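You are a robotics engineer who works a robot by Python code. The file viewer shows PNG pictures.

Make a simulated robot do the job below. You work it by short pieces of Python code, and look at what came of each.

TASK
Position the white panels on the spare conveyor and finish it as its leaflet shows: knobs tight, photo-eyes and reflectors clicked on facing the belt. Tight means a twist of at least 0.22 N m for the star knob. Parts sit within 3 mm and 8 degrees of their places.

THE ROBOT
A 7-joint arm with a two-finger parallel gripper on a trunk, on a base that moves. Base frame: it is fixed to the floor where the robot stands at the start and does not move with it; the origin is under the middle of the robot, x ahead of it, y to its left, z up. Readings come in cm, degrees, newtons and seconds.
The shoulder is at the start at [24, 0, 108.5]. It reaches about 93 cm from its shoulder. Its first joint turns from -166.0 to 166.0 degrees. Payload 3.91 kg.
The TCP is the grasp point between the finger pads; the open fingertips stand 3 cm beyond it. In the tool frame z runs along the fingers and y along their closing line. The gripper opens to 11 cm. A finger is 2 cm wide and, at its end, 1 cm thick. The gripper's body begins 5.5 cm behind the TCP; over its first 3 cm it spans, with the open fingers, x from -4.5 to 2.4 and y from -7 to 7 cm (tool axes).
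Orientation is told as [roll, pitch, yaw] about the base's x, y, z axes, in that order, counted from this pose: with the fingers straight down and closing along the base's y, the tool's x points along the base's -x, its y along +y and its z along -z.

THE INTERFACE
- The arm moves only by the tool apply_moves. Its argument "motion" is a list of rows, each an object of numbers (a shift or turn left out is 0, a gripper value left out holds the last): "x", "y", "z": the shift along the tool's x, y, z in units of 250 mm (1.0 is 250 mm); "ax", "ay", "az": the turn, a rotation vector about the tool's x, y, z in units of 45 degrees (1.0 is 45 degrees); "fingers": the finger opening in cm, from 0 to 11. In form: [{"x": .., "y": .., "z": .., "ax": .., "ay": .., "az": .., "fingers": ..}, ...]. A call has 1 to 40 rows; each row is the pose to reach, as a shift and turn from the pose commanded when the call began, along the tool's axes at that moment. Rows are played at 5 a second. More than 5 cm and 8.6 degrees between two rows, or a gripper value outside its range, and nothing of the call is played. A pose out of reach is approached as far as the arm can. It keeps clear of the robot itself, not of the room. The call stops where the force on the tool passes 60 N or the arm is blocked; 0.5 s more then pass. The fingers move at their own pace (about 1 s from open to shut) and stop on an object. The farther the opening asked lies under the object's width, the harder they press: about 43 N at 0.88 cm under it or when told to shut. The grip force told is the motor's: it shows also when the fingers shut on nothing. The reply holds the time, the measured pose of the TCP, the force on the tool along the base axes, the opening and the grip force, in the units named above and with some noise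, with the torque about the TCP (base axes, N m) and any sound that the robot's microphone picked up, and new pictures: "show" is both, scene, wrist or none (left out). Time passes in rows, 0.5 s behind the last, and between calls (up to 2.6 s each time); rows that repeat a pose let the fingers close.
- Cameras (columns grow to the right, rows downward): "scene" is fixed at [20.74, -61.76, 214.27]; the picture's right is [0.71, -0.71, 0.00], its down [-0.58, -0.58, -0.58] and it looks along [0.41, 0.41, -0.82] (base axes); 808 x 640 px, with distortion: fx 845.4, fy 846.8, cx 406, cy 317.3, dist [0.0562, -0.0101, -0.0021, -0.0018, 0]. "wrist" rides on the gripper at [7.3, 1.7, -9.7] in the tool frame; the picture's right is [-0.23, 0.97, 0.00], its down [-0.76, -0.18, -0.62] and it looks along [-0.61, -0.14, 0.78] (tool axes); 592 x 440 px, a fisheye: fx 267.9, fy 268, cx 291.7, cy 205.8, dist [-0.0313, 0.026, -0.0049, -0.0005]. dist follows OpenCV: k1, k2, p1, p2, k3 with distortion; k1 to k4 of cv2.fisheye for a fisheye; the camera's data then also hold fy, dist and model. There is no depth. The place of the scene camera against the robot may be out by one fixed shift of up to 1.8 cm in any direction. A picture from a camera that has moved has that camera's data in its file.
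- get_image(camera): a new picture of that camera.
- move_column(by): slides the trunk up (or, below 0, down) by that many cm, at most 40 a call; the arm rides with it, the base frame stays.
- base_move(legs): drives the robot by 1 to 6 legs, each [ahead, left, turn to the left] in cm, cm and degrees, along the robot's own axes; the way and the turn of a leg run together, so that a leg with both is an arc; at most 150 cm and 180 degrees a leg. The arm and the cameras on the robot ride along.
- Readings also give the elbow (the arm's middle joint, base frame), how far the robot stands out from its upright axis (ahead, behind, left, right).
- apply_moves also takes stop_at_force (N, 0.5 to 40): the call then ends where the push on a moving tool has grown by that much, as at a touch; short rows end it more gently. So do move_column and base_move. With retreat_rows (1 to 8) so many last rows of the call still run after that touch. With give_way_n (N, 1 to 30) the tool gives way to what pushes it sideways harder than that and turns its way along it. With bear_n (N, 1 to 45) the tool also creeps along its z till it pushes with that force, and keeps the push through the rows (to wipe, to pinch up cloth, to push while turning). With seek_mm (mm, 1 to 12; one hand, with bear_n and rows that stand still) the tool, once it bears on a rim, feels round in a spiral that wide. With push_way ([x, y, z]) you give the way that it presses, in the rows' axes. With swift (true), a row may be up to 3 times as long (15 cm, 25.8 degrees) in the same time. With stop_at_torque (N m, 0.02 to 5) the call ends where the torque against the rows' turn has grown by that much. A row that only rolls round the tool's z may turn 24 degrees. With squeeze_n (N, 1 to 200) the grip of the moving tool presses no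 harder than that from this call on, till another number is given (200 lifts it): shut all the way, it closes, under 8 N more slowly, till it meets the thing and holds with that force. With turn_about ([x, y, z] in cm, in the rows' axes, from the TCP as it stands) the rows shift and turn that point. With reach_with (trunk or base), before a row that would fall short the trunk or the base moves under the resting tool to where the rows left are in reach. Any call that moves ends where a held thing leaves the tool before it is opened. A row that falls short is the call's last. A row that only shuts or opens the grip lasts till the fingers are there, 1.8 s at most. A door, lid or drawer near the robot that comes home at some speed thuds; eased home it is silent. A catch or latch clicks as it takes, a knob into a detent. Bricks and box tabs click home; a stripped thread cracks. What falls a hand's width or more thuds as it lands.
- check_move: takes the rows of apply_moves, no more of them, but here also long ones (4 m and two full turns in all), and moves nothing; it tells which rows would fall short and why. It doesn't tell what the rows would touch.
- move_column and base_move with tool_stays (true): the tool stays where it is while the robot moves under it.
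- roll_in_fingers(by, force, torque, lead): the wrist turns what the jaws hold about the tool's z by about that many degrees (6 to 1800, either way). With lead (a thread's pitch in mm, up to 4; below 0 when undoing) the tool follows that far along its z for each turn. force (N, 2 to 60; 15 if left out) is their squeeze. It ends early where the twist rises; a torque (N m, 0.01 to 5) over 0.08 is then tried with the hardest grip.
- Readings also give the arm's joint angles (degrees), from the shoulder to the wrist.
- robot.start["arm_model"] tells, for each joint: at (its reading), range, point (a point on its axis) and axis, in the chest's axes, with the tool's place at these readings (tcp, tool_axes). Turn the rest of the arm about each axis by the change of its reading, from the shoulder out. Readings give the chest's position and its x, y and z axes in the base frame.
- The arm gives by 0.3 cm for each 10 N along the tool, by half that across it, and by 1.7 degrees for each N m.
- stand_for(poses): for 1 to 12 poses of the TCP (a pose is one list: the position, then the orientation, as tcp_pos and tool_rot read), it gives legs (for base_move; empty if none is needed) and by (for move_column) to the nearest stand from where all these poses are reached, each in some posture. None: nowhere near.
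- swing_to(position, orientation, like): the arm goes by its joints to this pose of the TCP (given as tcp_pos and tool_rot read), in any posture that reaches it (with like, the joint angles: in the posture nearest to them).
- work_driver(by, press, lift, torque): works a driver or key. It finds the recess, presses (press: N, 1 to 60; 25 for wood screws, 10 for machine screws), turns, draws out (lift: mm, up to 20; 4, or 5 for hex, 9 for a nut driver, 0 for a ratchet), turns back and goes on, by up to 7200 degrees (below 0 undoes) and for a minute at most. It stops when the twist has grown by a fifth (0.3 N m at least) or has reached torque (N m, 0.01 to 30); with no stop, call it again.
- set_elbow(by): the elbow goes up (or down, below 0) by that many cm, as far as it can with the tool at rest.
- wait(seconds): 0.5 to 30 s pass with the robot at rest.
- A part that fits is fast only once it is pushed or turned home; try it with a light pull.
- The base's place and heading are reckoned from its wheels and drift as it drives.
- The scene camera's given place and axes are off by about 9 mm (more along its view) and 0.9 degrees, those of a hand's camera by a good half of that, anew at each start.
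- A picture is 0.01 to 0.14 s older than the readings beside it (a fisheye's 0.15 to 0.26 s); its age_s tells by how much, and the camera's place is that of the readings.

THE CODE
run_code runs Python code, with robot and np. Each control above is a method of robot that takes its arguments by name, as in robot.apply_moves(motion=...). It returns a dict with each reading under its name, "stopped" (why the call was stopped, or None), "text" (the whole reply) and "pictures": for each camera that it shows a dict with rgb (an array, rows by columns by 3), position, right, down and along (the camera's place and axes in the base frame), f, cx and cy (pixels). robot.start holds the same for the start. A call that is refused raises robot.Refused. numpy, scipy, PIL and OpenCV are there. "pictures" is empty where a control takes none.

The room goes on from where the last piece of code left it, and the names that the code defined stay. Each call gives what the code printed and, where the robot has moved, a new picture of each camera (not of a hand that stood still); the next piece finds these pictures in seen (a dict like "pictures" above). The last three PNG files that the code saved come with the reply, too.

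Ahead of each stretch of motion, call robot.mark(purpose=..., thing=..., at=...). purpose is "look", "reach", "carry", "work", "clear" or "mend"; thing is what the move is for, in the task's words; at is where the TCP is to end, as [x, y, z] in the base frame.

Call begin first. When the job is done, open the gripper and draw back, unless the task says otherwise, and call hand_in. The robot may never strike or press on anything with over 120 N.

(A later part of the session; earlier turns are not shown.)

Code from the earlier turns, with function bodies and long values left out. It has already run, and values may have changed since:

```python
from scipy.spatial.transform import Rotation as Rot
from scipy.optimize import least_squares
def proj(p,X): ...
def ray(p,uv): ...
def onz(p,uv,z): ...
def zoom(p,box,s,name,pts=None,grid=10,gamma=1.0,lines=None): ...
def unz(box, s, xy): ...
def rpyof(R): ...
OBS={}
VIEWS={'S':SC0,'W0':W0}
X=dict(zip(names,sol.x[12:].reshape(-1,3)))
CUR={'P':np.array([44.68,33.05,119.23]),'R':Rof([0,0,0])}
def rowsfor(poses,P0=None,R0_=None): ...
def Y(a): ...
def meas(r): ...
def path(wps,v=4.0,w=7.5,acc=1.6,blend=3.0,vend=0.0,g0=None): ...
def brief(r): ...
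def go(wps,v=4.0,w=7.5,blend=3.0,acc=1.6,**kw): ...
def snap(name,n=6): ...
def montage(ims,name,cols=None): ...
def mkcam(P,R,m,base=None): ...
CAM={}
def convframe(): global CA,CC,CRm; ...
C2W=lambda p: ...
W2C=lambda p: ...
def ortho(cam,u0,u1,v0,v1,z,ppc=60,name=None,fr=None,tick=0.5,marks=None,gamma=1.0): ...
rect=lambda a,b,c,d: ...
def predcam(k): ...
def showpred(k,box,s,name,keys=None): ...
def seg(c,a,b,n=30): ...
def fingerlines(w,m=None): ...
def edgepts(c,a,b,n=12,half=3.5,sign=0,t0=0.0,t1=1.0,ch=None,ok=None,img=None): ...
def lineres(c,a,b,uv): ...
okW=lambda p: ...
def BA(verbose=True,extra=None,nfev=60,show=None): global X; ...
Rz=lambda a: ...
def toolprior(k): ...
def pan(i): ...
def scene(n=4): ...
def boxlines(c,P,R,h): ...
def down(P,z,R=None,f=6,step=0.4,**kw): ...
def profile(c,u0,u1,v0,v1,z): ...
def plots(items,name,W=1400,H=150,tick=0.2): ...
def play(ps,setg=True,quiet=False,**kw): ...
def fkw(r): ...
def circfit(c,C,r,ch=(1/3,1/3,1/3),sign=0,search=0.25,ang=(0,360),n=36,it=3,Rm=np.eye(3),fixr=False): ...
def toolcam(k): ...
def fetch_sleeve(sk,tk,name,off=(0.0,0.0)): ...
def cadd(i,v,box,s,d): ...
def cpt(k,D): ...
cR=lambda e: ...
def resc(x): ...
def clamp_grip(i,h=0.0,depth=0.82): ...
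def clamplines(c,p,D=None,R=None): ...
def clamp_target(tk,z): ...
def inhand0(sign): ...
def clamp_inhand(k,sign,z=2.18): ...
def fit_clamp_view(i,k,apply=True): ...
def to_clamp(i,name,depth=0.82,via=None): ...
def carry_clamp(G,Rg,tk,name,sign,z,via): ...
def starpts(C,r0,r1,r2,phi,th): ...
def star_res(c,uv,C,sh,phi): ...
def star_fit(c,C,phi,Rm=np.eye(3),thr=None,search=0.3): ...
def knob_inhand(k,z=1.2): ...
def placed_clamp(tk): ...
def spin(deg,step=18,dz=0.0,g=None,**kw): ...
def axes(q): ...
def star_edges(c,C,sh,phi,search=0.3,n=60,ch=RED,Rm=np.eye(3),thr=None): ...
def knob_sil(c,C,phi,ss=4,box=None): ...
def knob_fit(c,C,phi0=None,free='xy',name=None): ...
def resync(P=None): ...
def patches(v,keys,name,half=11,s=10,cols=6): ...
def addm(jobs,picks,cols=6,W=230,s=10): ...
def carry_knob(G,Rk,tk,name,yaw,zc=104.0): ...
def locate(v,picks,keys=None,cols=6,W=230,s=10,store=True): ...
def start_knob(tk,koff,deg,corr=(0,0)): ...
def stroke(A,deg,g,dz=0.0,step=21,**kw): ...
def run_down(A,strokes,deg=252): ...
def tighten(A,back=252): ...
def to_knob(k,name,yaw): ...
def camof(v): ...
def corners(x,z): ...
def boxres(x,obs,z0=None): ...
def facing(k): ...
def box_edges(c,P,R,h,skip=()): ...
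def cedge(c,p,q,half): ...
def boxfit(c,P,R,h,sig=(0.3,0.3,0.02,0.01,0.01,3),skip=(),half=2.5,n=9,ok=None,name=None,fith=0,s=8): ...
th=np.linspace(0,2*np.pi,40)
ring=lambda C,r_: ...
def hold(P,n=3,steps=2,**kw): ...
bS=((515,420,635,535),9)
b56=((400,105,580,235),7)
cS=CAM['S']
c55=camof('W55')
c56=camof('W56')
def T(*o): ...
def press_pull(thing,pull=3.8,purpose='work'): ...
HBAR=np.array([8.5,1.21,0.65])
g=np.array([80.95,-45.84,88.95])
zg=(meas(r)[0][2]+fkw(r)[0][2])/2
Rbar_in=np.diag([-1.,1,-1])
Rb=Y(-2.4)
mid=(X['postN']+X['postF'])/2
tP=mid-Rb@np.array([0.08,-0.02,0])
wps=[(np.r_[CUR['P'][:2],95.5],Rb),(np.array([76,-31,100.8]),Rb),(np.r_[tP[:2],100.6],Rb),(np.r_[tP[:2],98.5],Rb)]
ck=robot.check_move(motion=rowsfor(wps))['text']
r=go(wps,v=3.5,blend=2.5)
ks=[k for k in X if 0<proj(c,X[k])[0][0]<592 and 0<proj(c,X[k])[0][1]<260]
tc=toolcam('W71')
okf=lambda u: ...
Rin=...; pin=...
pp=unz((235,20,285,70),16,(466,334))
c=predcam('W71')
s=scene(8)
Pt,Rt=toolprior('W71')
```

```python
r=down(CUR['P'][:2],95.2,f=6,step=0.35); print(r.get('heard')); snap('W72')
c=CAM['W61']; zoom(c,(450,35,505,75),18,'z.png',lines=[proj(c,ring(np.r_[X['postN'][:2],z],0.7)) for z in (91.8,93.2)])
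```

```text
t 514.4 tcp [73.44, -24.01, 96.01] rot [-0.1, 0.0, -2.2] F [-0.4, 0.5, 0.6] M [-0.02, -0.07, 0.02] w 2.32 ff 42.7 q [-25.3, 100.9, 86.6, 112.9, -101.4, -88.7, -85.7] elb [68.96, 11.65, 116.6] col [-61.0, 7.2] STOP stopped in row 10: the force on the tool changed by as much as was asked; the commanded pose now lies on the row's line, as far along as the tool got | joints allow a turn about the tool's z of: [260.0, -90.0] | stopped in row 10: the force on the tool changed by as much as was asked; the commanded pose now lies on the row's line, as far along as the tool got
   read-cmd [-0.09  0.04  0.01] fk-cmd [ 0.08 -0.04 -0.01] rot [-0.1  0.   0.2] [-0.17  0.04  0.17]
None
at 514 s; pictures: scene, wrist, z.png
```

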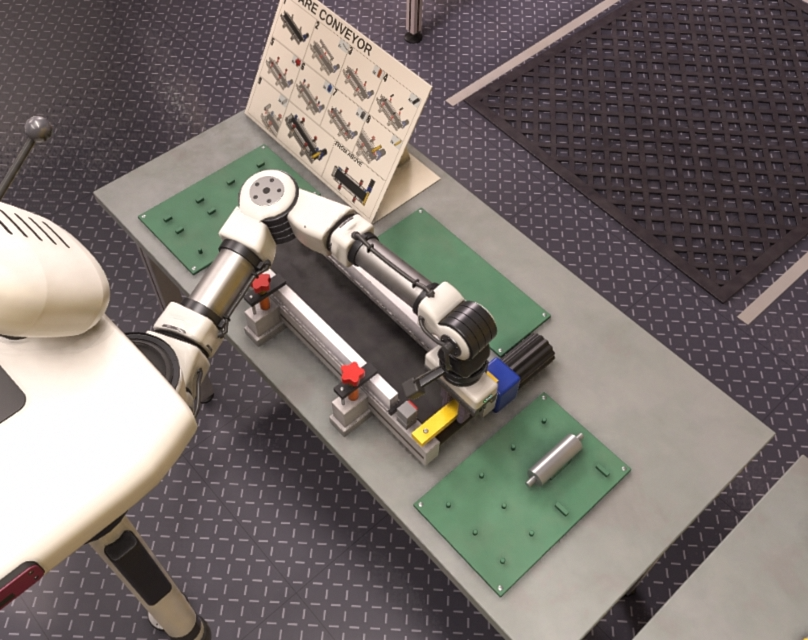

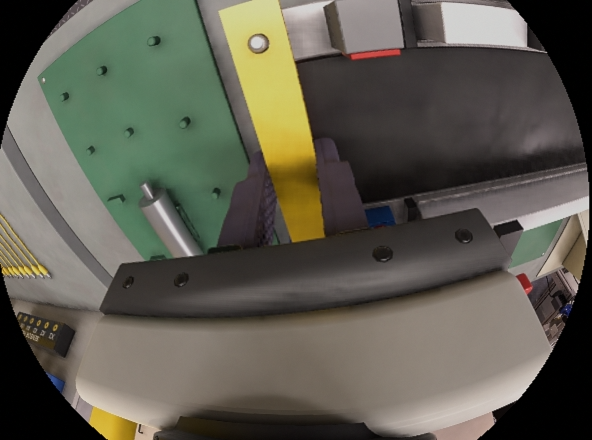

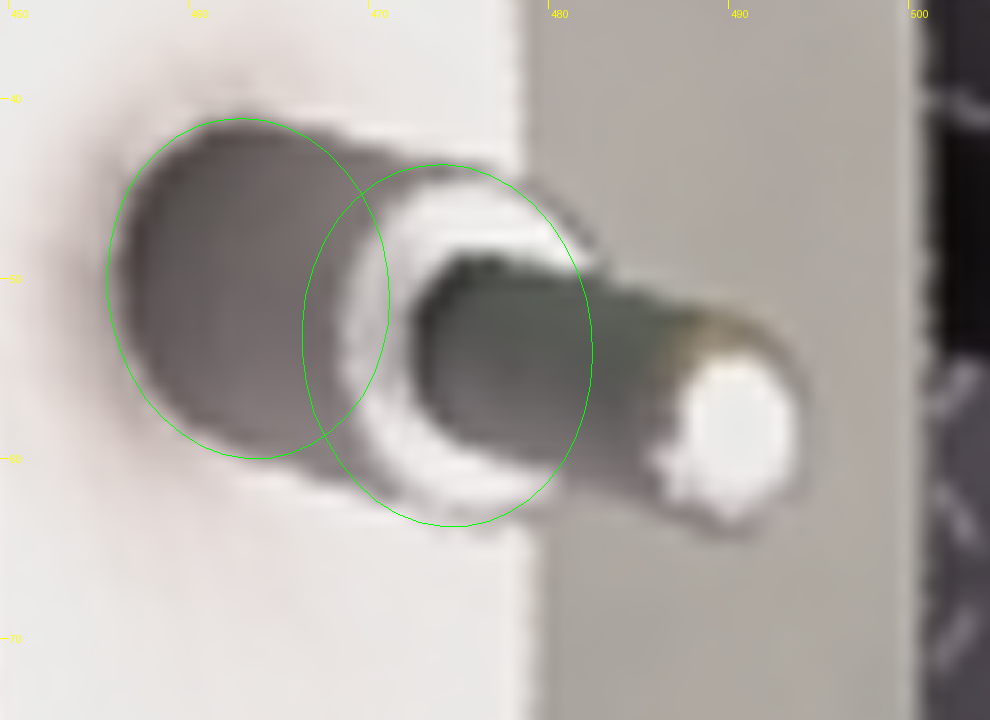

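```python
def cyl_edges(c,C,d,r,h,n=10,t=(-0.9,0.9)):
    out=[]
    for s_ in np.linspace(*t,n):
        p=C+d*h*s_; w=c['position']-p; w=w-d*(w@d); L=np.linalg.norm(w); w=w/L; e=np.cross(d,w); ca=r/L; sa=np.sqrt(1-ca*ca)
        for sg in(-1,1): out.append(p+r*(ca*w+sg*sa*e))
    return np.array(out)
def cyl_lines(c,C,d,r,h):
    E=cyl_edges(c,C,d,r,h,12,(-1,1)); a=np.cross(d,[0,0,1.]); a/=np.linalg.norm(a); b=np.cross(d,a)
    return [proj(c,E[0::2]),proj(c,E[1::2])]+[proj(c,C+sg*h*d+r*(np.outer(np.cos(th),a)+np.outer(np.sin(th),b))) for sg in(-1,1)]
def roller_lines(c,C,d,x=(1.5,4.85,0.5,6.6)): return cyl_lines(c,C,d,x[0],x[1])+cyl_lines(c,C,d,x[2],x[3])
RC=np.array([81.33,-39.68,87.15]); Rd=Rz(-2.4)[:,0]
ims=[]
for v,box,s_ in [('W69',(345,10,435,225),4.5),('W70',(355,10,455,225),4.5),('W71',(130,150,230,265),6),('W55',(405,90,550,165),3.2)]:
    c=camof(v); ims.append(zoom(c,box,s_,None,lines=roller_lines(c,RC,Rd),gamma=0.8))
montage(ims[:2],'a.png')
zoom(camof('W58'),(425,140,485,220),12,'b.png',gamma=0.8)
zoom(camof('W68'),(150,190,215,260),13,'c.png',gamma=0.7)
```

```text
at 514 s; pictures: a.png, b.png, c.png
```

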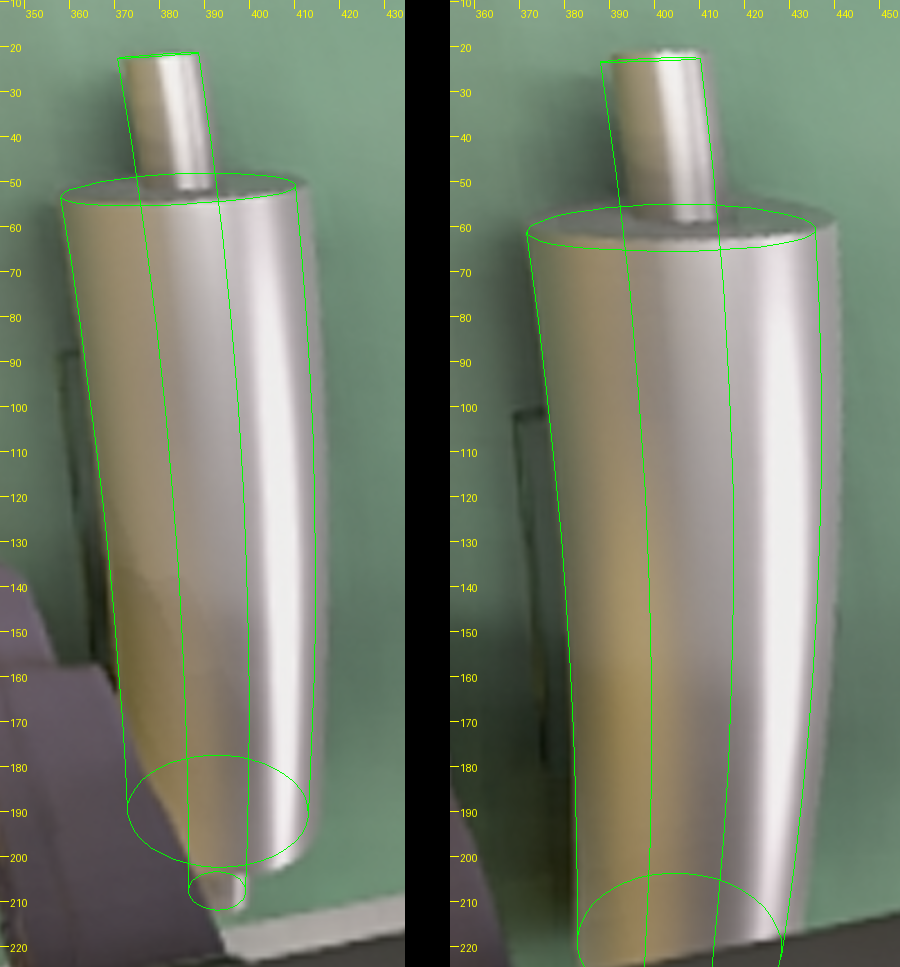

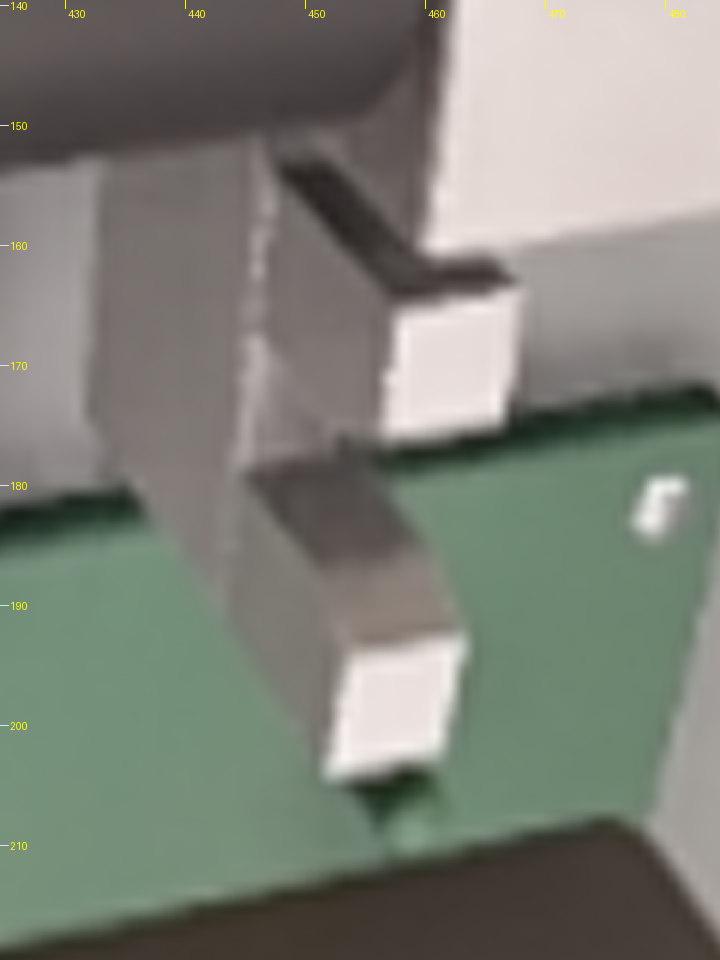

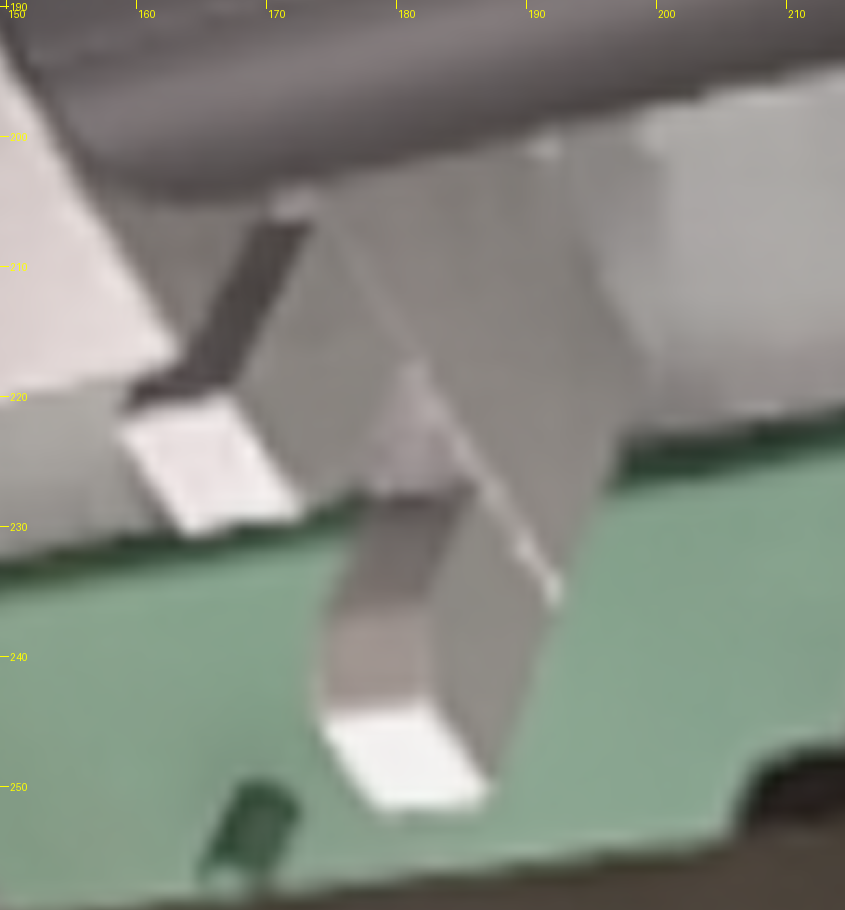

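```python
def onu(c,uv,u):
    v=ray(c,uv)[0]; p0=np.ravel(W2C(c['position'])); p1=np.ravel(W2C(c['position']+v)); d=p1-p0; return p0+d*(u-p0[0])/d[0]
c58=camof('W58'); b58=((425,140,485,220),12); c68=camof('W68'); b68=((150,190,215,260),13)
for p in [(392,303),(383,445),(520,287),(507,428),(345,650),(325,780),(467,635),(442,760)]: print('N top',np.ravel(W2C(onz(c58,unz(*b58,p),91.62))))
for p in [(228,393),(305,518),(118,425),(188,535),(428,703),(492,795),(318,715),(378,810)]: print('F top',np.ravel(W2C(onz(c68,unz(*b68,p),91.62))))
for p in [(275,165),(265,345),(243,475),(320,570),(345,650)]: print('N face',onu(c58,unz(*b58,p),-5.17))
for p in [(315,222),(412,358),(480,487),(425,600),(428,703)]: print('F face',onu(c68,unz(*b68,p),5.17))
def rollerfit(views,x0,ok=None,fix=None):
    x=np.array(x0,float)
    def pts(c,x):
        C=x[:3]; d=Rz(x[3])[:,0]; return cyl_edges(c,C,d,x[4],x[5],14)
    for it in range(3):
        D=[]
        for c in views:
            E=pts(c,x); uv=proj(c,E); uv2=proj(c,E+Rz(x[3])[:,0]*0.01)
            for i,(u,u2) in enumerate(zip(uv,uv2)):
                if not(4<u[1]<(640 if c is views[0] and len(views)>1 else 235-(u[0]-300)*0.17)) or (ok and not ok(u)): continue
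                e,nn,g=cedge(c,u,u2,4 if it==0 else 2)
                if g>2: D.append((c,i,e,nn))
        def f(y):
            cache={id(c):proj(c,pts(c,y)) for c in views}
            e=np.array([(cache[id(c)][i]-p)@nn for c,i,p,nn in D])/0.5
            return np.r_[np.sign(e)*np.sqrt(np.log1p(e*e)),(y-x0)/np.array(fix if fix is not None else [0.001,0.5,0.5,2,0.3,0.001])]
        x=least_squares(f,x).x
    return x
vs=[scene(8)]+[camof(v) for v in ['W69','W70','W55','W56']]
xr=rollerfit(vs,np.r_[RC,-2.4,1.58,4.9]); print(xr)
```

```text
N top [-5.08 24.88 91.62]
N top [-5.16 25.96 91.62]
N top [-6.09 24.92 91.62]
N top [-6.16 26.   91.62]
N top [-5.11 27.6  91.62]
N top [-5.14 28.74 91.62]
N top [-6.14 27.68 91.62]
N top [-6.14 28.78 91.62]
F top [ 5.25 25.04 91.62]
F top [ 5.27 26.14 91.62]
F top [ 6.24 25.12 91.62]
F top [ 6.26 26.12 91.62]
F top [ 5.27 27.91 91.62]
F top [ 5.27 28.85 91.62]
F top [ 6.21 27.87 91.62]
F top [ 6.27 28.85 91.62]
N face [-5.17 24.93 89.78]
N face [-5.17 26.28 89.88]
N face [-5.17 27.43 89.78]
N face [-5.17 27.37 91.04]
N face [-5.17 27.68 91.53]
F face [ 5.17 24.97 89.99]
F face [ 5.17 26.33 89.83]
F face [ 5.17 27.46 89.94]
F face [ 5.17 27.39 91.15]
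F face [ 5.17 27.8  91.74]
[ 81.33 -39.63  87.24  -2.48   1.6    4.9 ]
at 514 s; pictures: none, as the robot has not moved
```

```python
def raycv(c,uv):
    p0=np.ravel(W2C(c['position'])); d=np.ravel(W2C(c['position']+ray(c,uv)[0]))-p0; return p0,d
c=CAM['W57']; bz=((100,0,500,270),3)
for p in [(760,390),(900,372),(1020,353)]:
    for z in (91.6,91.8,92.0): print('seam',z,np.ravel(W2C(onz(c,unz(*bz,p),z))))
for nm,c,uvs in [('W57',CAM['W57'],[unz(*bz,p) for p in [(760,440),(860,425),(960,411)]]),('W58',c58,[unz(*b58,(100,155)),unz(*b58,(10,167))]),('W68',c68,[unz(*b68,(500,150)),unz(*b68,(800,72))])]:
    for uv in uvs:
        p0,d=raycv(c,uv); print(nm,[ (z,round(p0[1]+d[1]*(z-p0[2])/d[2],2)) for z in (89.5,90,90.5,91)],'slope',round(d[1]/d[2],2))
ims=[]
for v in VIEWS:
    if v=='S': continue
    try: c=camof(v)
    except Exception as e: continue
    q=np.ravel(C2W([0,24,90.5])); uv=proj(c,q)[0]; pc=np.ravel(W2C(c['position']))
    if 20<uv[0]<570 and 10<uv[1]<235 and (q-c['position'])@c['along']>0 and pc[1]>18: print(v,uv.round(0),pc.round(1))
```

```text
seam 91.6 [ 2.35 22.22 91.6 ]
seam 91.8 [ 2.37 22.13 91.8 ]
seam 92.0 [ 2.4  22.05 92.  ]
seam 91.6 [-1.24 22.3  91.6 ]
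seam 91.8 [-1.17 22.21 91.8 ]
seam 92.0 [-1.1  22.12 92.  ]
seam 91.6 [-4.64 22.18 91.6 ]
seam 91.8 [-4.53 22.09 91.8 ]
seam 92.0 [-4.43 22.01 92.  ]
W57 [(89.5, np.float64(24.66)), (90, np.float64(24.4)), (90.5, np.float64(24.14)), (91, np.float64(23.88))] slope -0.52
W57 [(89.5, np.float64(24.69)), (90, np.float64(24.43)), (90.5, np.float64(24.17)), (91, np.float64(23.91))] slope -0.52
W57 [(89.5, np.float64(24.71)), (90, np.float64(24.45)), (90.5, np.float64(24.18)), (91, np.float64(23.92))] slope -0.52
W58 [(89.5, np.float64(24.82)), (90, np.float64(24.51)), (90.5, np.float64(24.21)), (91, np.float64(23.9))] slope -0.62
W58 [(89.5, np.float64(24.81)), (90, np.float64(24.5)), (90.5, np.float64(24.2)), (91, np.float64(23.89))] slope -0.61
W68 [(89.5, np.float64(25.04)), (90, np.float64(24.73)), (90.5, np.float64(24.41)), (91, np.float64(24.1))] slope -0.63
W68 [(89.5, np.float64(24.95)), (90, np.float64(24.64)), (90.5, np.float64(24.33)), (91, np.float64(24.01))] slope -0.62
W0 [292. 235.] [-38.1  31.6 129.3]
W1 [278. 192.] [-26.9  32.  129.4]
W2 [352.  97.] [-10.9  24.1 122.1]
W10 [88. 15.] [  5.9  35.8 105.6]
W11 [31. 22.] [  6.1  35.7 100.7]
W15g [ 81. 143.] [ -1.3  35.8 100.7]
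W28 [ 79. 228.] [ -8.7  46.3 100.8]
W29 [149.  16.] [ 10.9  18.9 112.1]
W30 [128.  18.] [ 11.   18.9 109. ]
W45 [121.  73.] [ 13.6  18.2 110.8]
at 514 s; pictures: none, as the robot has not moved
```

```python
b55=((380,85,560,230),7)
zoom(camof('W72'),(130,170,215,262),10,'a.png',gamma=0.7)
zoom(camof('W70'),(360,90,395,190),9,'b.png',gamma=0.6)
print(T((c55,b55,(540,120)),(c56,b56,(578,90))),T((c55,b55,(540,150)),(c56,b56,(578,125))))
Rr=Y(CA); uax=Rz(CA)[:,0]
Rt40=Rot.from_rotvec(-uax*np.radians(40)).as_matrix()@Rr; print(Rt40[:,2],rpyof(Rt40))
seat=np.ravel(C2W([0,26.87,90.35])); print(seat)
tS=seat-Rt40@np.array([0,0,2.4])
print(robot.check_move(motion=rowsfor([(np.array([73.5,-24,103]),Rr),(np.array([75,10,104]),Rr),(tS+[0,0,5],Rt40),(tS,Rt40),(tS-Rt40[:,2]*6,Rt40)]))['text'])
```

```text
(array([ 78.01, -37.25,  87.13]), [array([ 0.2, -0.3]), array([-0.2,  0.3])]) (array([ 77.95, -37.54,  87.26]), [array([ 0.2, -0.3]), array([-0.2,  0.3])])
[-0.03 -0.64 -0.77] [-40.     0.    -2.46]
[75.7  28.3  90.35]
every row is in reach
at 514 s; pictures: scene, wrist, a.png, b.png
```

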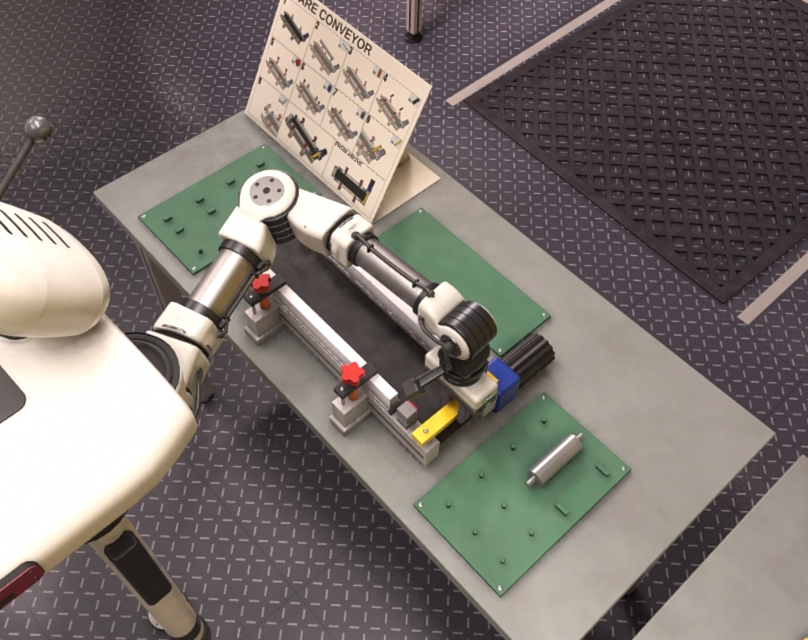

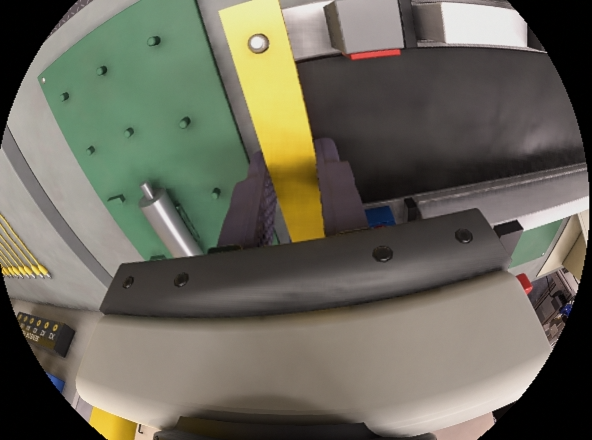

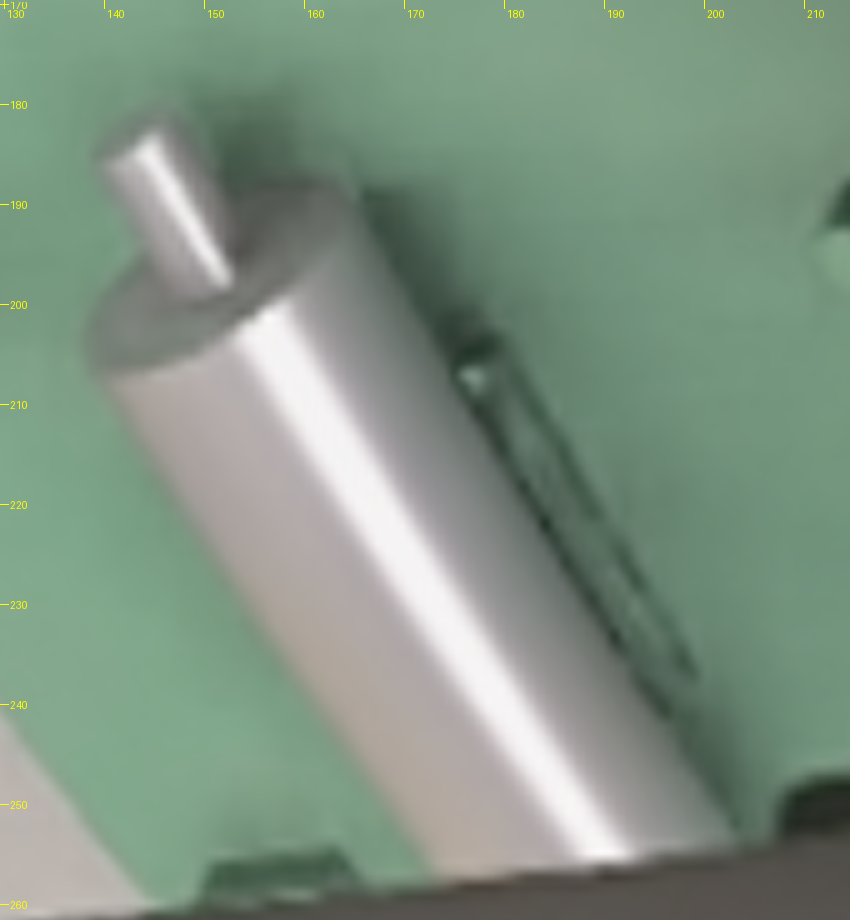

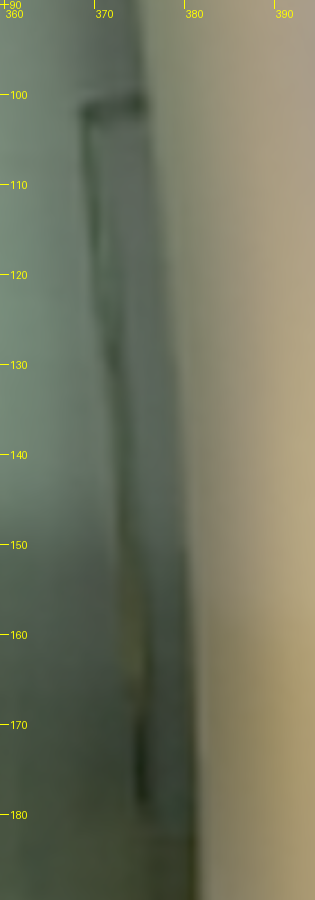

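```python
c72=camof('W72'); b72=((130,170,215,262),10); c70=camof('W70'); b70=((360,90,395,190),9)
print(T((c72,b72,(492,360)),(c56,b56,(579,92)),(c55,b55,(541,123))))
print(T((c72,b72,(693,680)),(c56,b56,(903,88)),(c55,b55,(851,124))))
print(T((c70,b70,(88,122)),(cS,bS,(325,530))))
for z in (85.63,86.0,86.3): print(z,onz(c70,unz(*b70,(80,103)),z),onz(c56,unz(*b56,(560,85)),z),onz(c72,unz(*b72,(503,335)),z))
```

```text
(array([ 78.57, -37.58,  86.46]), [array([-0.2, -1.2]), array([0.1, 0.1]), array([1.4, 0.2])])
(array([ 83.43, -37.84,  86.29]), [array([-0.3, -0.5]), array([-0.5, -0.7]), array([1.1, 0.5])])
(array([ 78.76, -41.2 ,  85.99]), [array([0.7, 0.1]), array([0.1, 0.2])])
85.63 [ 78.74 -41.19  85.63] [ 78.95 -37.87  85.63] [ 78.95 -37.98  85.63]
86.0 [ 78.62 -41.27  86.  ] [ 78.67 -37.69  86.  ] [ 78.73 -37.7   86.  ]
86.3 [ 78.52 -41.33  86.3 ] [ 78.44 -37.56  86.3 ] [ 78.55 -37.47  86.3 ]
at 514 s; pictures: none, as the robot has not moved
```

```python
robot.mark(purpose='clear',thing='yellow bar',at=[73.5,-24.0,100.0])
r=play([(CUR['P'],CUR['R'],4.8)]); print(r.get('heard'))
gR=np.r_[xr[:2],89.55]; Rr=Y(-2.48)
wps=[(np.r_[CUR['P'][:2],100.5],CUR['R']),(gR+[-0.5,1.0,9.5],Rr),(gR+[0,0,6],Rr),(gR+[0,0,3.3],Rr)]
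ck=robot.check_move(motion=rowsfor(wps))['text']; print(ck); assert 'every row' in ck
robot.mark(purpose='reach',thing='roller',at=[round(float(v),1) for v in gR])
r=go(wps,blend=2.0); snap('W73')
c=predcam('W73'); tp=toolprior('W73')[0]
x1=rollerfit([c],xr,ok=lambda u:True,fix=[0.001,0.5,0.02,2,0.01,0.001]); print(x1,tp,x1[:3]-tp,CUR['P'])
zoom(c,(220,0,360,250),4,'a.png',lines=roller_lines(c,x1[:3],Rz(x1[3])[:,0],(1.6,4.9,0.5,6.6)),gamma=0.8)
s=scene(8); zoom(s,(390,345,520,470),8,'z.png',gamma=0.9,lines=boxlines(s,np.r_[mid[:2],94.0],Rz(-2.4),HBAR))
```

```text
t 515.1 tcp [73.44, -24.02, 96.01] rot [-0.1, 0.0, -2.2] F [0.3, -0.4, -0.4] M [0.0, -0.02, 0.02] w 4.79 ff 0.0 q [-25.3, 101.0, 86.6, 112.9, -101.4, -88.7, -85.7] elb [68.96, 11.65, 116.6] col [-61.0, 7.2] STOP None | mean force: [-0.1, 0.03, -0.01] | joints allow a turn about the tool's z of: [260.0, -90.0]
   read-cmd [-0.09  0.03  0.01] fk-cmd [ 0.1  -0.03  0.04] rot [-0.1  0.   0.2] [-0.13 -0.05  0.17]
None
every row is in reach
t 517.7 tcp [81.34, -39.48, 92.82] rot [-0.1, 0.1, -2.3] F [-0.4, -0.1, 0.2] M [-0.03, 0.01, 0.02] w 4.79 ff 0.0 q [2.0, 96.9, 92.7, 77.0, -97.4, -88.9, -76.7] elb [70.75, -5.21, 113.58] col [-61.0, 7.2] STOP None | joints allow a turn about the tool's z of: [240.0, -110.0]
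   read-cmd [ 0.01  0.15 -0.03] fk-cmd [ 0.03  0.1  -0.  ] rot [-0.1   0.1   0.18] [-0.06  0.06  0.29]
[ 81.33 -39.7   87.24  -2.55   1.6    4.9 ] [ 81.35 -39.51  92.85] [-0.02 -0.19 -5.6 ] [ 81.33 -39.63  92.85]
at 518 s; pictures: scene, wrist, a.png, z.png
```

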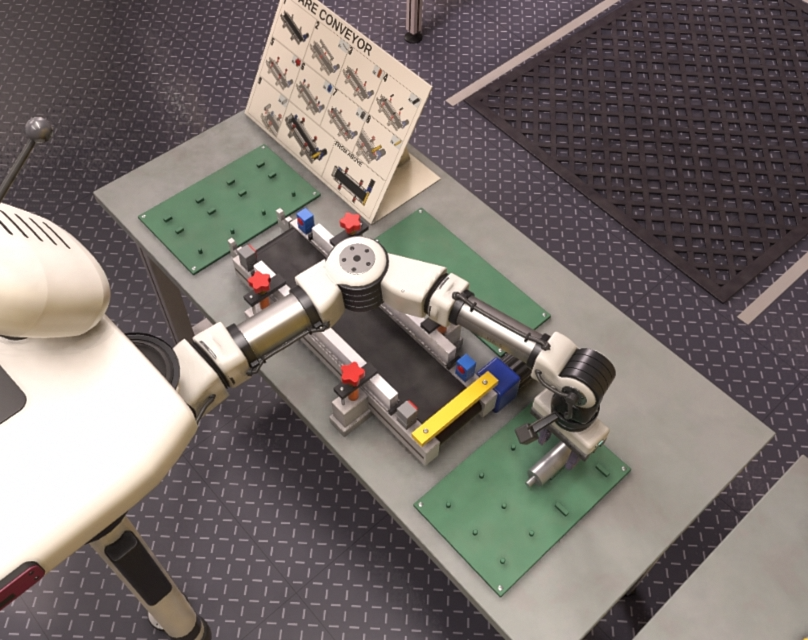

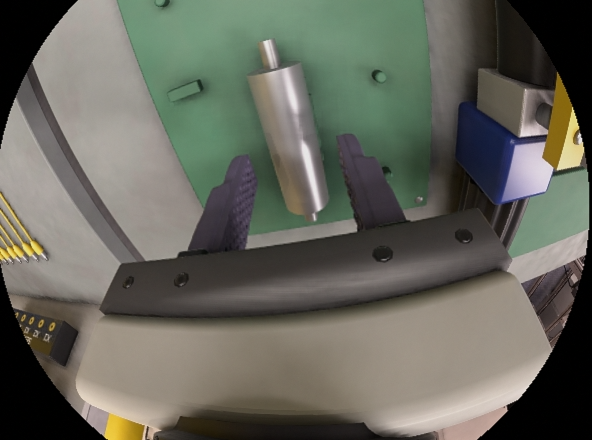

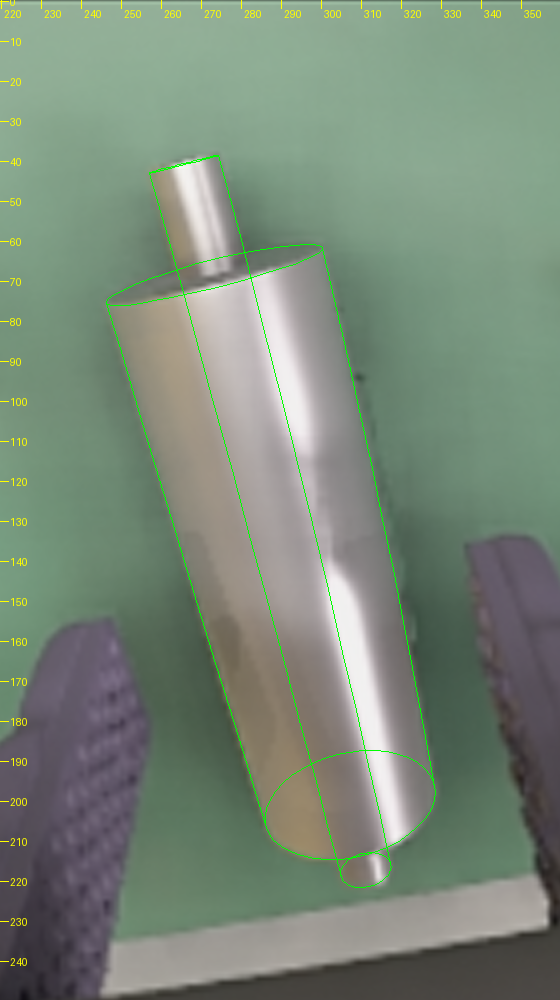

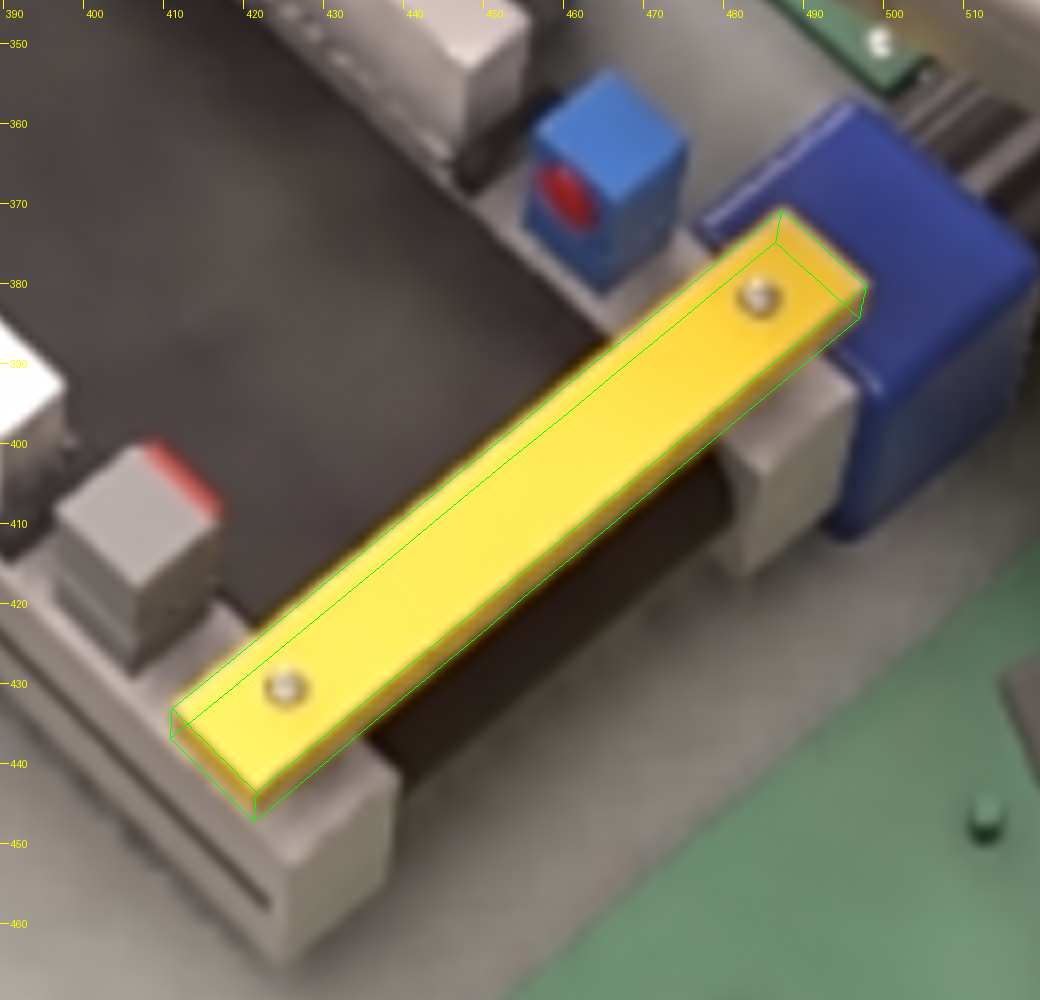

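```python
g=np.array([81.33,-39.76,89.55])
r=go([(g+[0,0,2.2],Rr),(g,Rr)],v=1.4,blend=0.8)
r=play([(g,Rr,0.0)]); snap('W74'); zg=(meas(r)[0][2]+fkw(r)[0][2])/2
tc=toolcam('W74'); okf=lambda u: u[1]<138 or (205<u[1]<238 and u[0]<300)
xin=rollerfit([tc],np.array([0,0,zg-87.24,0,1.6,4.9]),ok=okf,fix=[0.001,0.2,0.1,1,0.005,0.001]); print(xin)
zoom(tc,(220,0,360,250),4,'a.png',lines=roller_lines(tc,xin[:3],Rz(xin[3])[:,0],(1.6,4.9,0.5,6.6)),gamma=0.8)
```

```text
t 518.8 tcp [81.33, -39.93, 89.58] rot [-0.1, 0.1, -2.2] F [0.6, -0.1, -0.3] M [0.02, 0.03, -0.02] w 4.79 ff 0.0 q [2.6, 94.9, 95.2, 76.8, -96.1, -86.0, -76.8] elb [70.66, -5.12, 112.24] col [-61.0, 7.2] STOP None | joints allow a turn about the tool's z of: [240.0, -90.0]
   read-cmd [ 0.   -0.17  0.03] fk-cmd [-0.03 -0.13  0.03] rot [-0.1   0.1   0.28] [-0.11  0.11  0.2 ]
t 519.8 tcp [81.35, -39.79, 89.65] rot [-0.1, 0.0, -2.3] F [0.5, 1.3, -0.2] M [0.01, 0.0, 0.03] w 3.06 ff 42.3 q [2.4, 94.9, 95.2, 76.9, -96.0, -86.1, -76.8] elb [71.28, -5.12, 112.21] col [-61.0, 7.2] STOP None | mean force: [-0.05, 1.1, 0.27] | joints allow a turn about the tool's z of: [240.0, -90.0]
   read-cmd [ 0.02 -0.03  0.1 ] fk-cmd [0.08 0.06 0.02] rot [-0.1   0.    0.18] [0.01 0.04 0.29]
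[ 0.   -0.01  2.34  0.27  1.6   4.9 ]
at 520 s; pictures: scene, wrist, a.png
```

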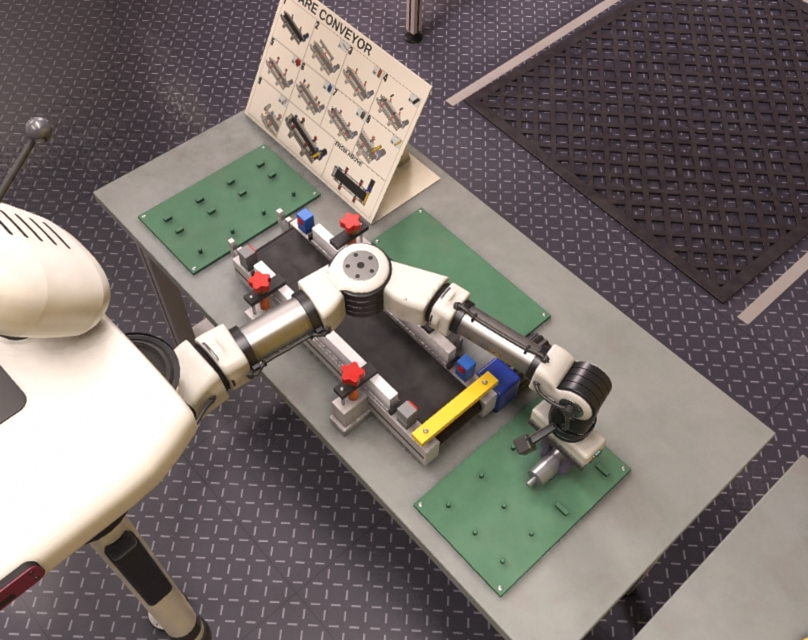

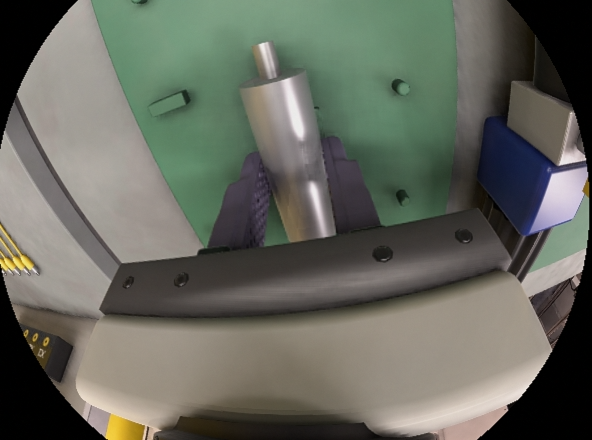

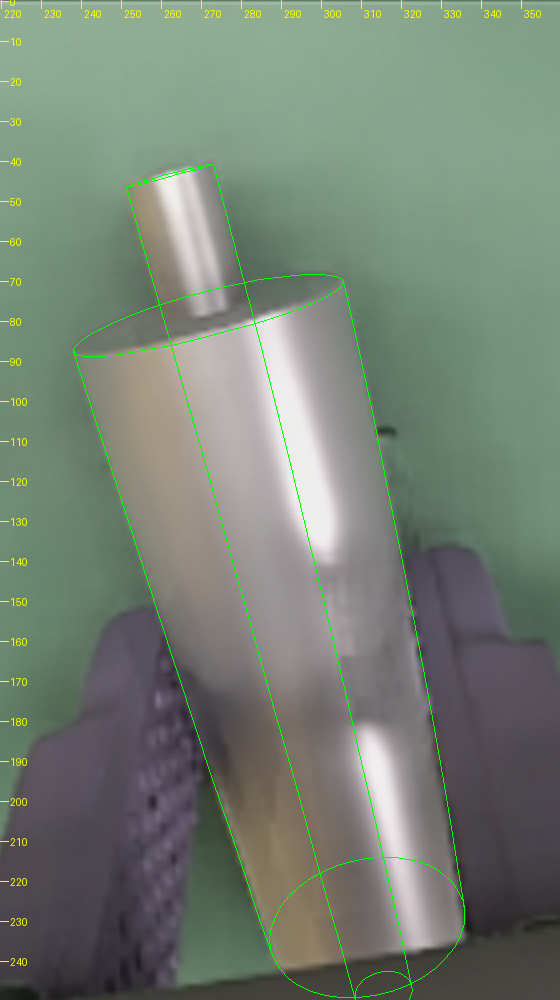

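```python
ro=np.array([0,0,2.34])
def tilt(a): return Rot.from_rotvec(-uax*np.radians(a)).as_matrix()@Y(CA)
def at(C,a): R=tilt(a); return (np.ravel(C)-R@ro,R)
wps=[(np.r_[CUR['P'][:2],97.5],Rr),at(C2W([1.5,-31,101.6]),0),at(C2W([0,12,101.6]),22),at(C2W([0,26.87,100.5]),40),at(C2W([0,26.87,93.5]),40)]
ck=robot.check_move(motion=rowsfor(wps))['text']; print(ck); assert 'every row' in ck
tS=at(seat,40)[0]
robot.mark(purpose='carry',thing='roller',at=[round(float(v),1) for v in tS])
ps=path(wps,3.6,7.5,1.4,3.0); print(len(ps))
r=go(wps,v=3.6,acc=1.4,blend=3.0); snap('W75')
c=predcam('W75'); print(toolprior('W75')[0],CUR['P'])
ks=[k for k in X if 0<proj(c,X[k])[0][0]<592 and 0<proj(c,X[k])[0][1]<260]
print([(k,proj(c,X[k])[0].round(0),sum(1 for o in OBS if o[1]==k)) for k in ks])
zoom(c,(100,0,500,270),3,'z.png',pts=proj(c,[X[k] for k in ks]),gamma=0.8,grid=50)
tc=toolcam('W75'); xin=rollerfit([tc],np.array([0,0,2.34,0,1.6,4.9]),ok=okf,fix=[0.001,0.2,0.1,1,0.005,0.001]); print(xin)
zoom(tc,(220,0,360,250),4,'a.png',lines=roller_lines(tc,xin[:3],Rz(xin[3])[:,0],(1.6,4.9,0.5,6.6)),gamma=0.8)
```

```text
every row is in reach
28
t 525.9 tcp [75.64, 29.65, 95.26] rot [-40.0, 0.0, -2.5] F [-1.0, 0.9, -2.4] M [0.05, 0.02, 0.0] w 3.06 ff 42.9 q [-86.3, 82.7, 79.6, 81.2, -121.8, -102.5, 0.8] elb [41.21, 35.62, 105.71] col [-61.0, 7.2] STOP None | joints allow a turn about the tool's z of: [170.0, -190.0]
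   read-cmd [-0.12 -0.16 -0.03] fk-cmd [ 0.   -0.12 -0.2 ] rot [ 0.   -0.   -0.04] [-0.11 -0.05  0.09]
[75.73 29.72 95.22] [75.76 29.81 95.29]
[('barF', array([131., 162.]), 1), ('barN', array([112., 125.]), 1), ('blkFL_or', array([230., 227.]), 5), ('blkFR_or', array([162., 186.]), 3), ('blkNL_ol', array([151.,   3.]), 10), ('blkNL_or', array([141.,  14.]), 9), ('blkNR_ol', array([106.,  58.]), 7), ('blkNR_or', array([103.,  62.]), 5), ('c1s', array([585.,  38.]), 4), ('c2b', array([568., 118.]), 5), ('c2s', array([533.,  98.]), 5), ('c3b', array([582., 239.]), 5), ('forkFi', array([314., 216.]), 7), ('forkFo', array([346., 227.]), 7), ('forkNi', array([274.,  58.]), 7), ('forkNo', array([315.,  53.]), 8), ('kn1', array([109.,  87.]), 2), ('kn2', array([120., 112.]), 1), ('kn3', array([132., 138.]), 1), ('kn4', array([144., 162.]), 1), ('mP1', array([291., 231.]), 8), ('mP2', array([183., 181.]), 6), ('mR1', array([117.,  68.]), 6), ('mR2', array([163., 169.]), 5), ('mR3', array([144., 160.]), 1), ('mR4', array([106.,  79.]), 4), ('pegFL', array([264., 221.]), 5), ('pegFR', array([131., 157.]), 5), ('pegNL', array([204.,  60.]), 6), ('pegNR', array([105., 102.]), 8), ('pinFL', array([203., 251.]), 5), ('pinFLb', array([234., 225.]), 3), ('pinFR', array([142., 199.]), 4), ('pinFRb', array([162., 184.]), 2), ('pinNL', array([98., 40.]), 8), ('pinNLb', array([149.,  20.]), 5), ('pinNR', array([81., 80.]), 7), ('pinNRb', array([107.,  66.]), 5), ('postF', array([121., 159.]), 10), ('postN', array([ 95., 108.]), 8), ('railFLi', array([301., 209.]), 5), ('railFLo', array([308., 236.]), 7), ('railFRi', array([127., 146.]), 7), ('railFRo', array([133., 156.]), 6), ('railNLi', array([261.,  68.]), 5), ('railNLo', array([248.,  21.]), 6), ('railNRi', array([109., 107.]), 1), ('railNRo',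 array([104.,  96.]), 5), ('sl2', array([455., 121.]), 4), ('sl3', array([441., 233.]), 4), ('studFL', array([189., 243.]), 4), ('studFLb', array([227., 211.]), 5), ('studFR', array([132., 192.]), 3), ('studFRb', array([157., 174.]), 3), ('studNL', array([97., 66.]), 4), ('studNLb', array([156.,  40.]), 4), ('studNR', array([81., 94.]), 4), ('studNRb', array([111.,  77.]), 4), ('blkFL_ol', array([245., 236.]), 3), ('mP3', array([203., 219.]), 1), ('p1La0', array([306., 248.]), 2), ('p1Ra', array([174., 197.]), 1), ('p1Ra0', array([186., 189.]), 1), ('p1Rb', array([177., 204.]), 1), ('p2Ra', array([183., 214.]), 1), ('p2Ra0', array([194., 206.]), 1), ('p2Rb', array([186., 220.]), 1)]
[-0.   -0.    2.29  0.19  1.6   4.9 ]
at 526 s; pictures: scene, wrist, z.png, a.png
```

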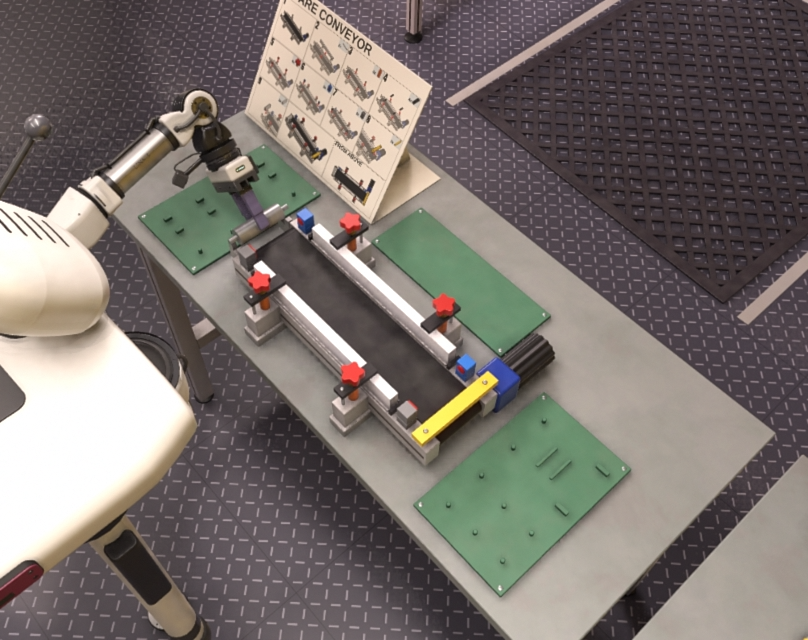

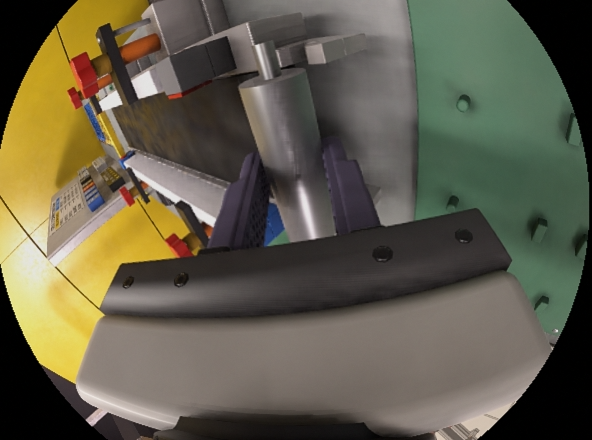

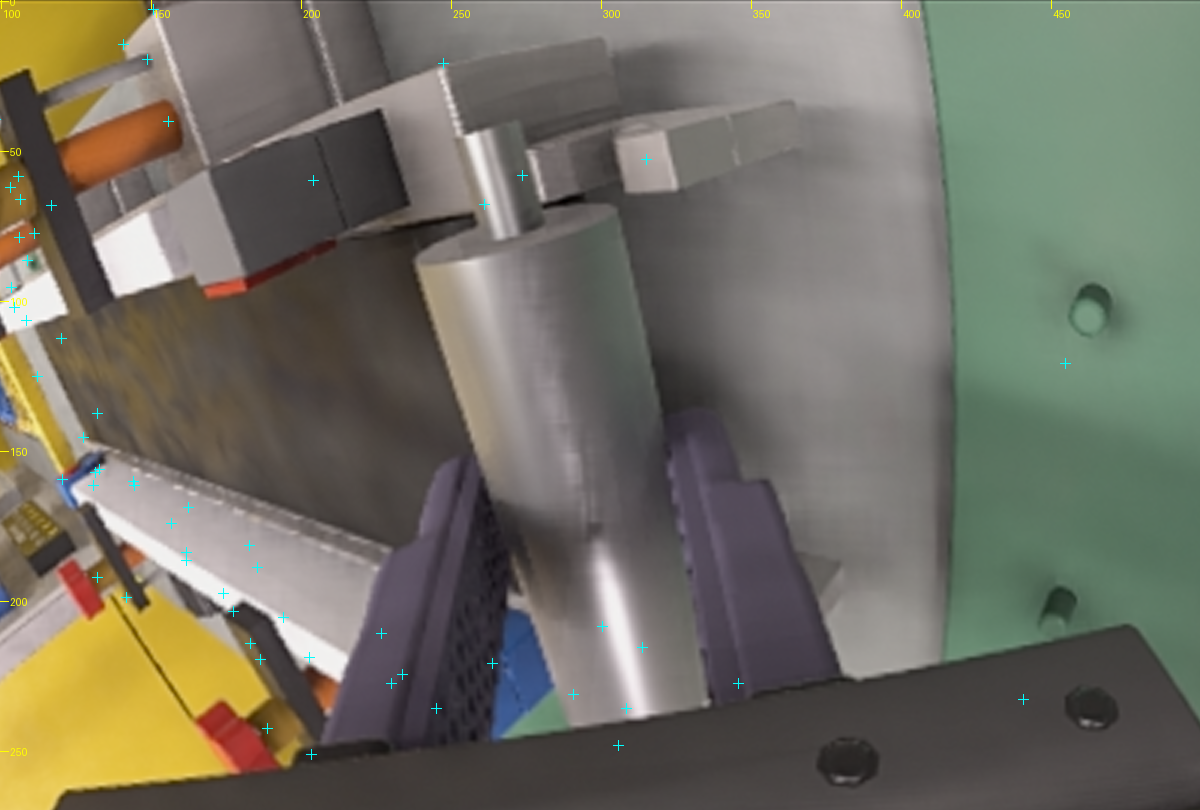

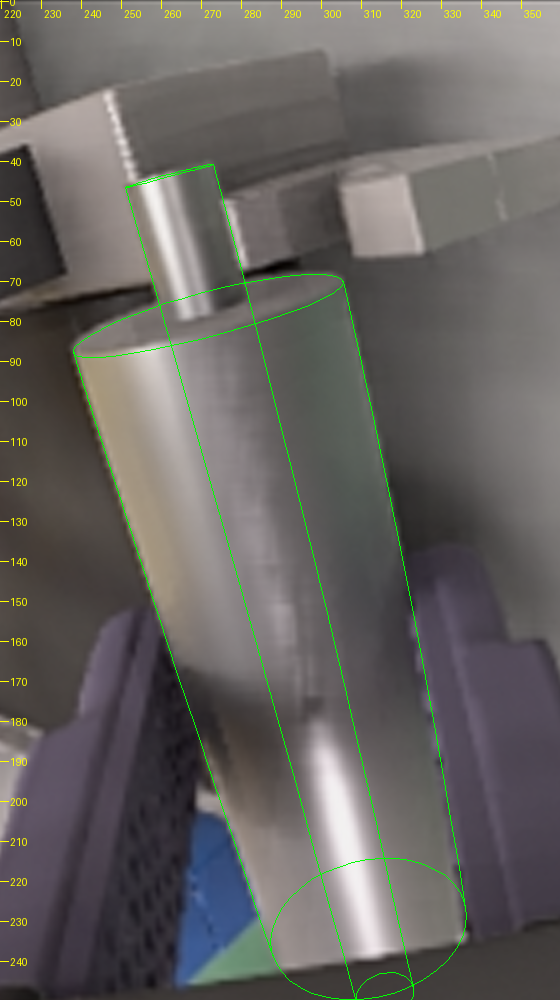

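```python
montage(patches('W75',['forkNo','railNLo','blkNL_ol'],None,half=14,s=8),'m.png',3)
ims=patches('W75',['forkNo','railNLo','blkNL_ol'],None); montage(ims,'m.png',6)
Pt,Rt=toolprior('W75'); print(W2C(Pt+Rt@np.array([0,0,2.32])))
```

```text
[-0.03 26.8  93.45]
at 526 s; pictures: m.png
```

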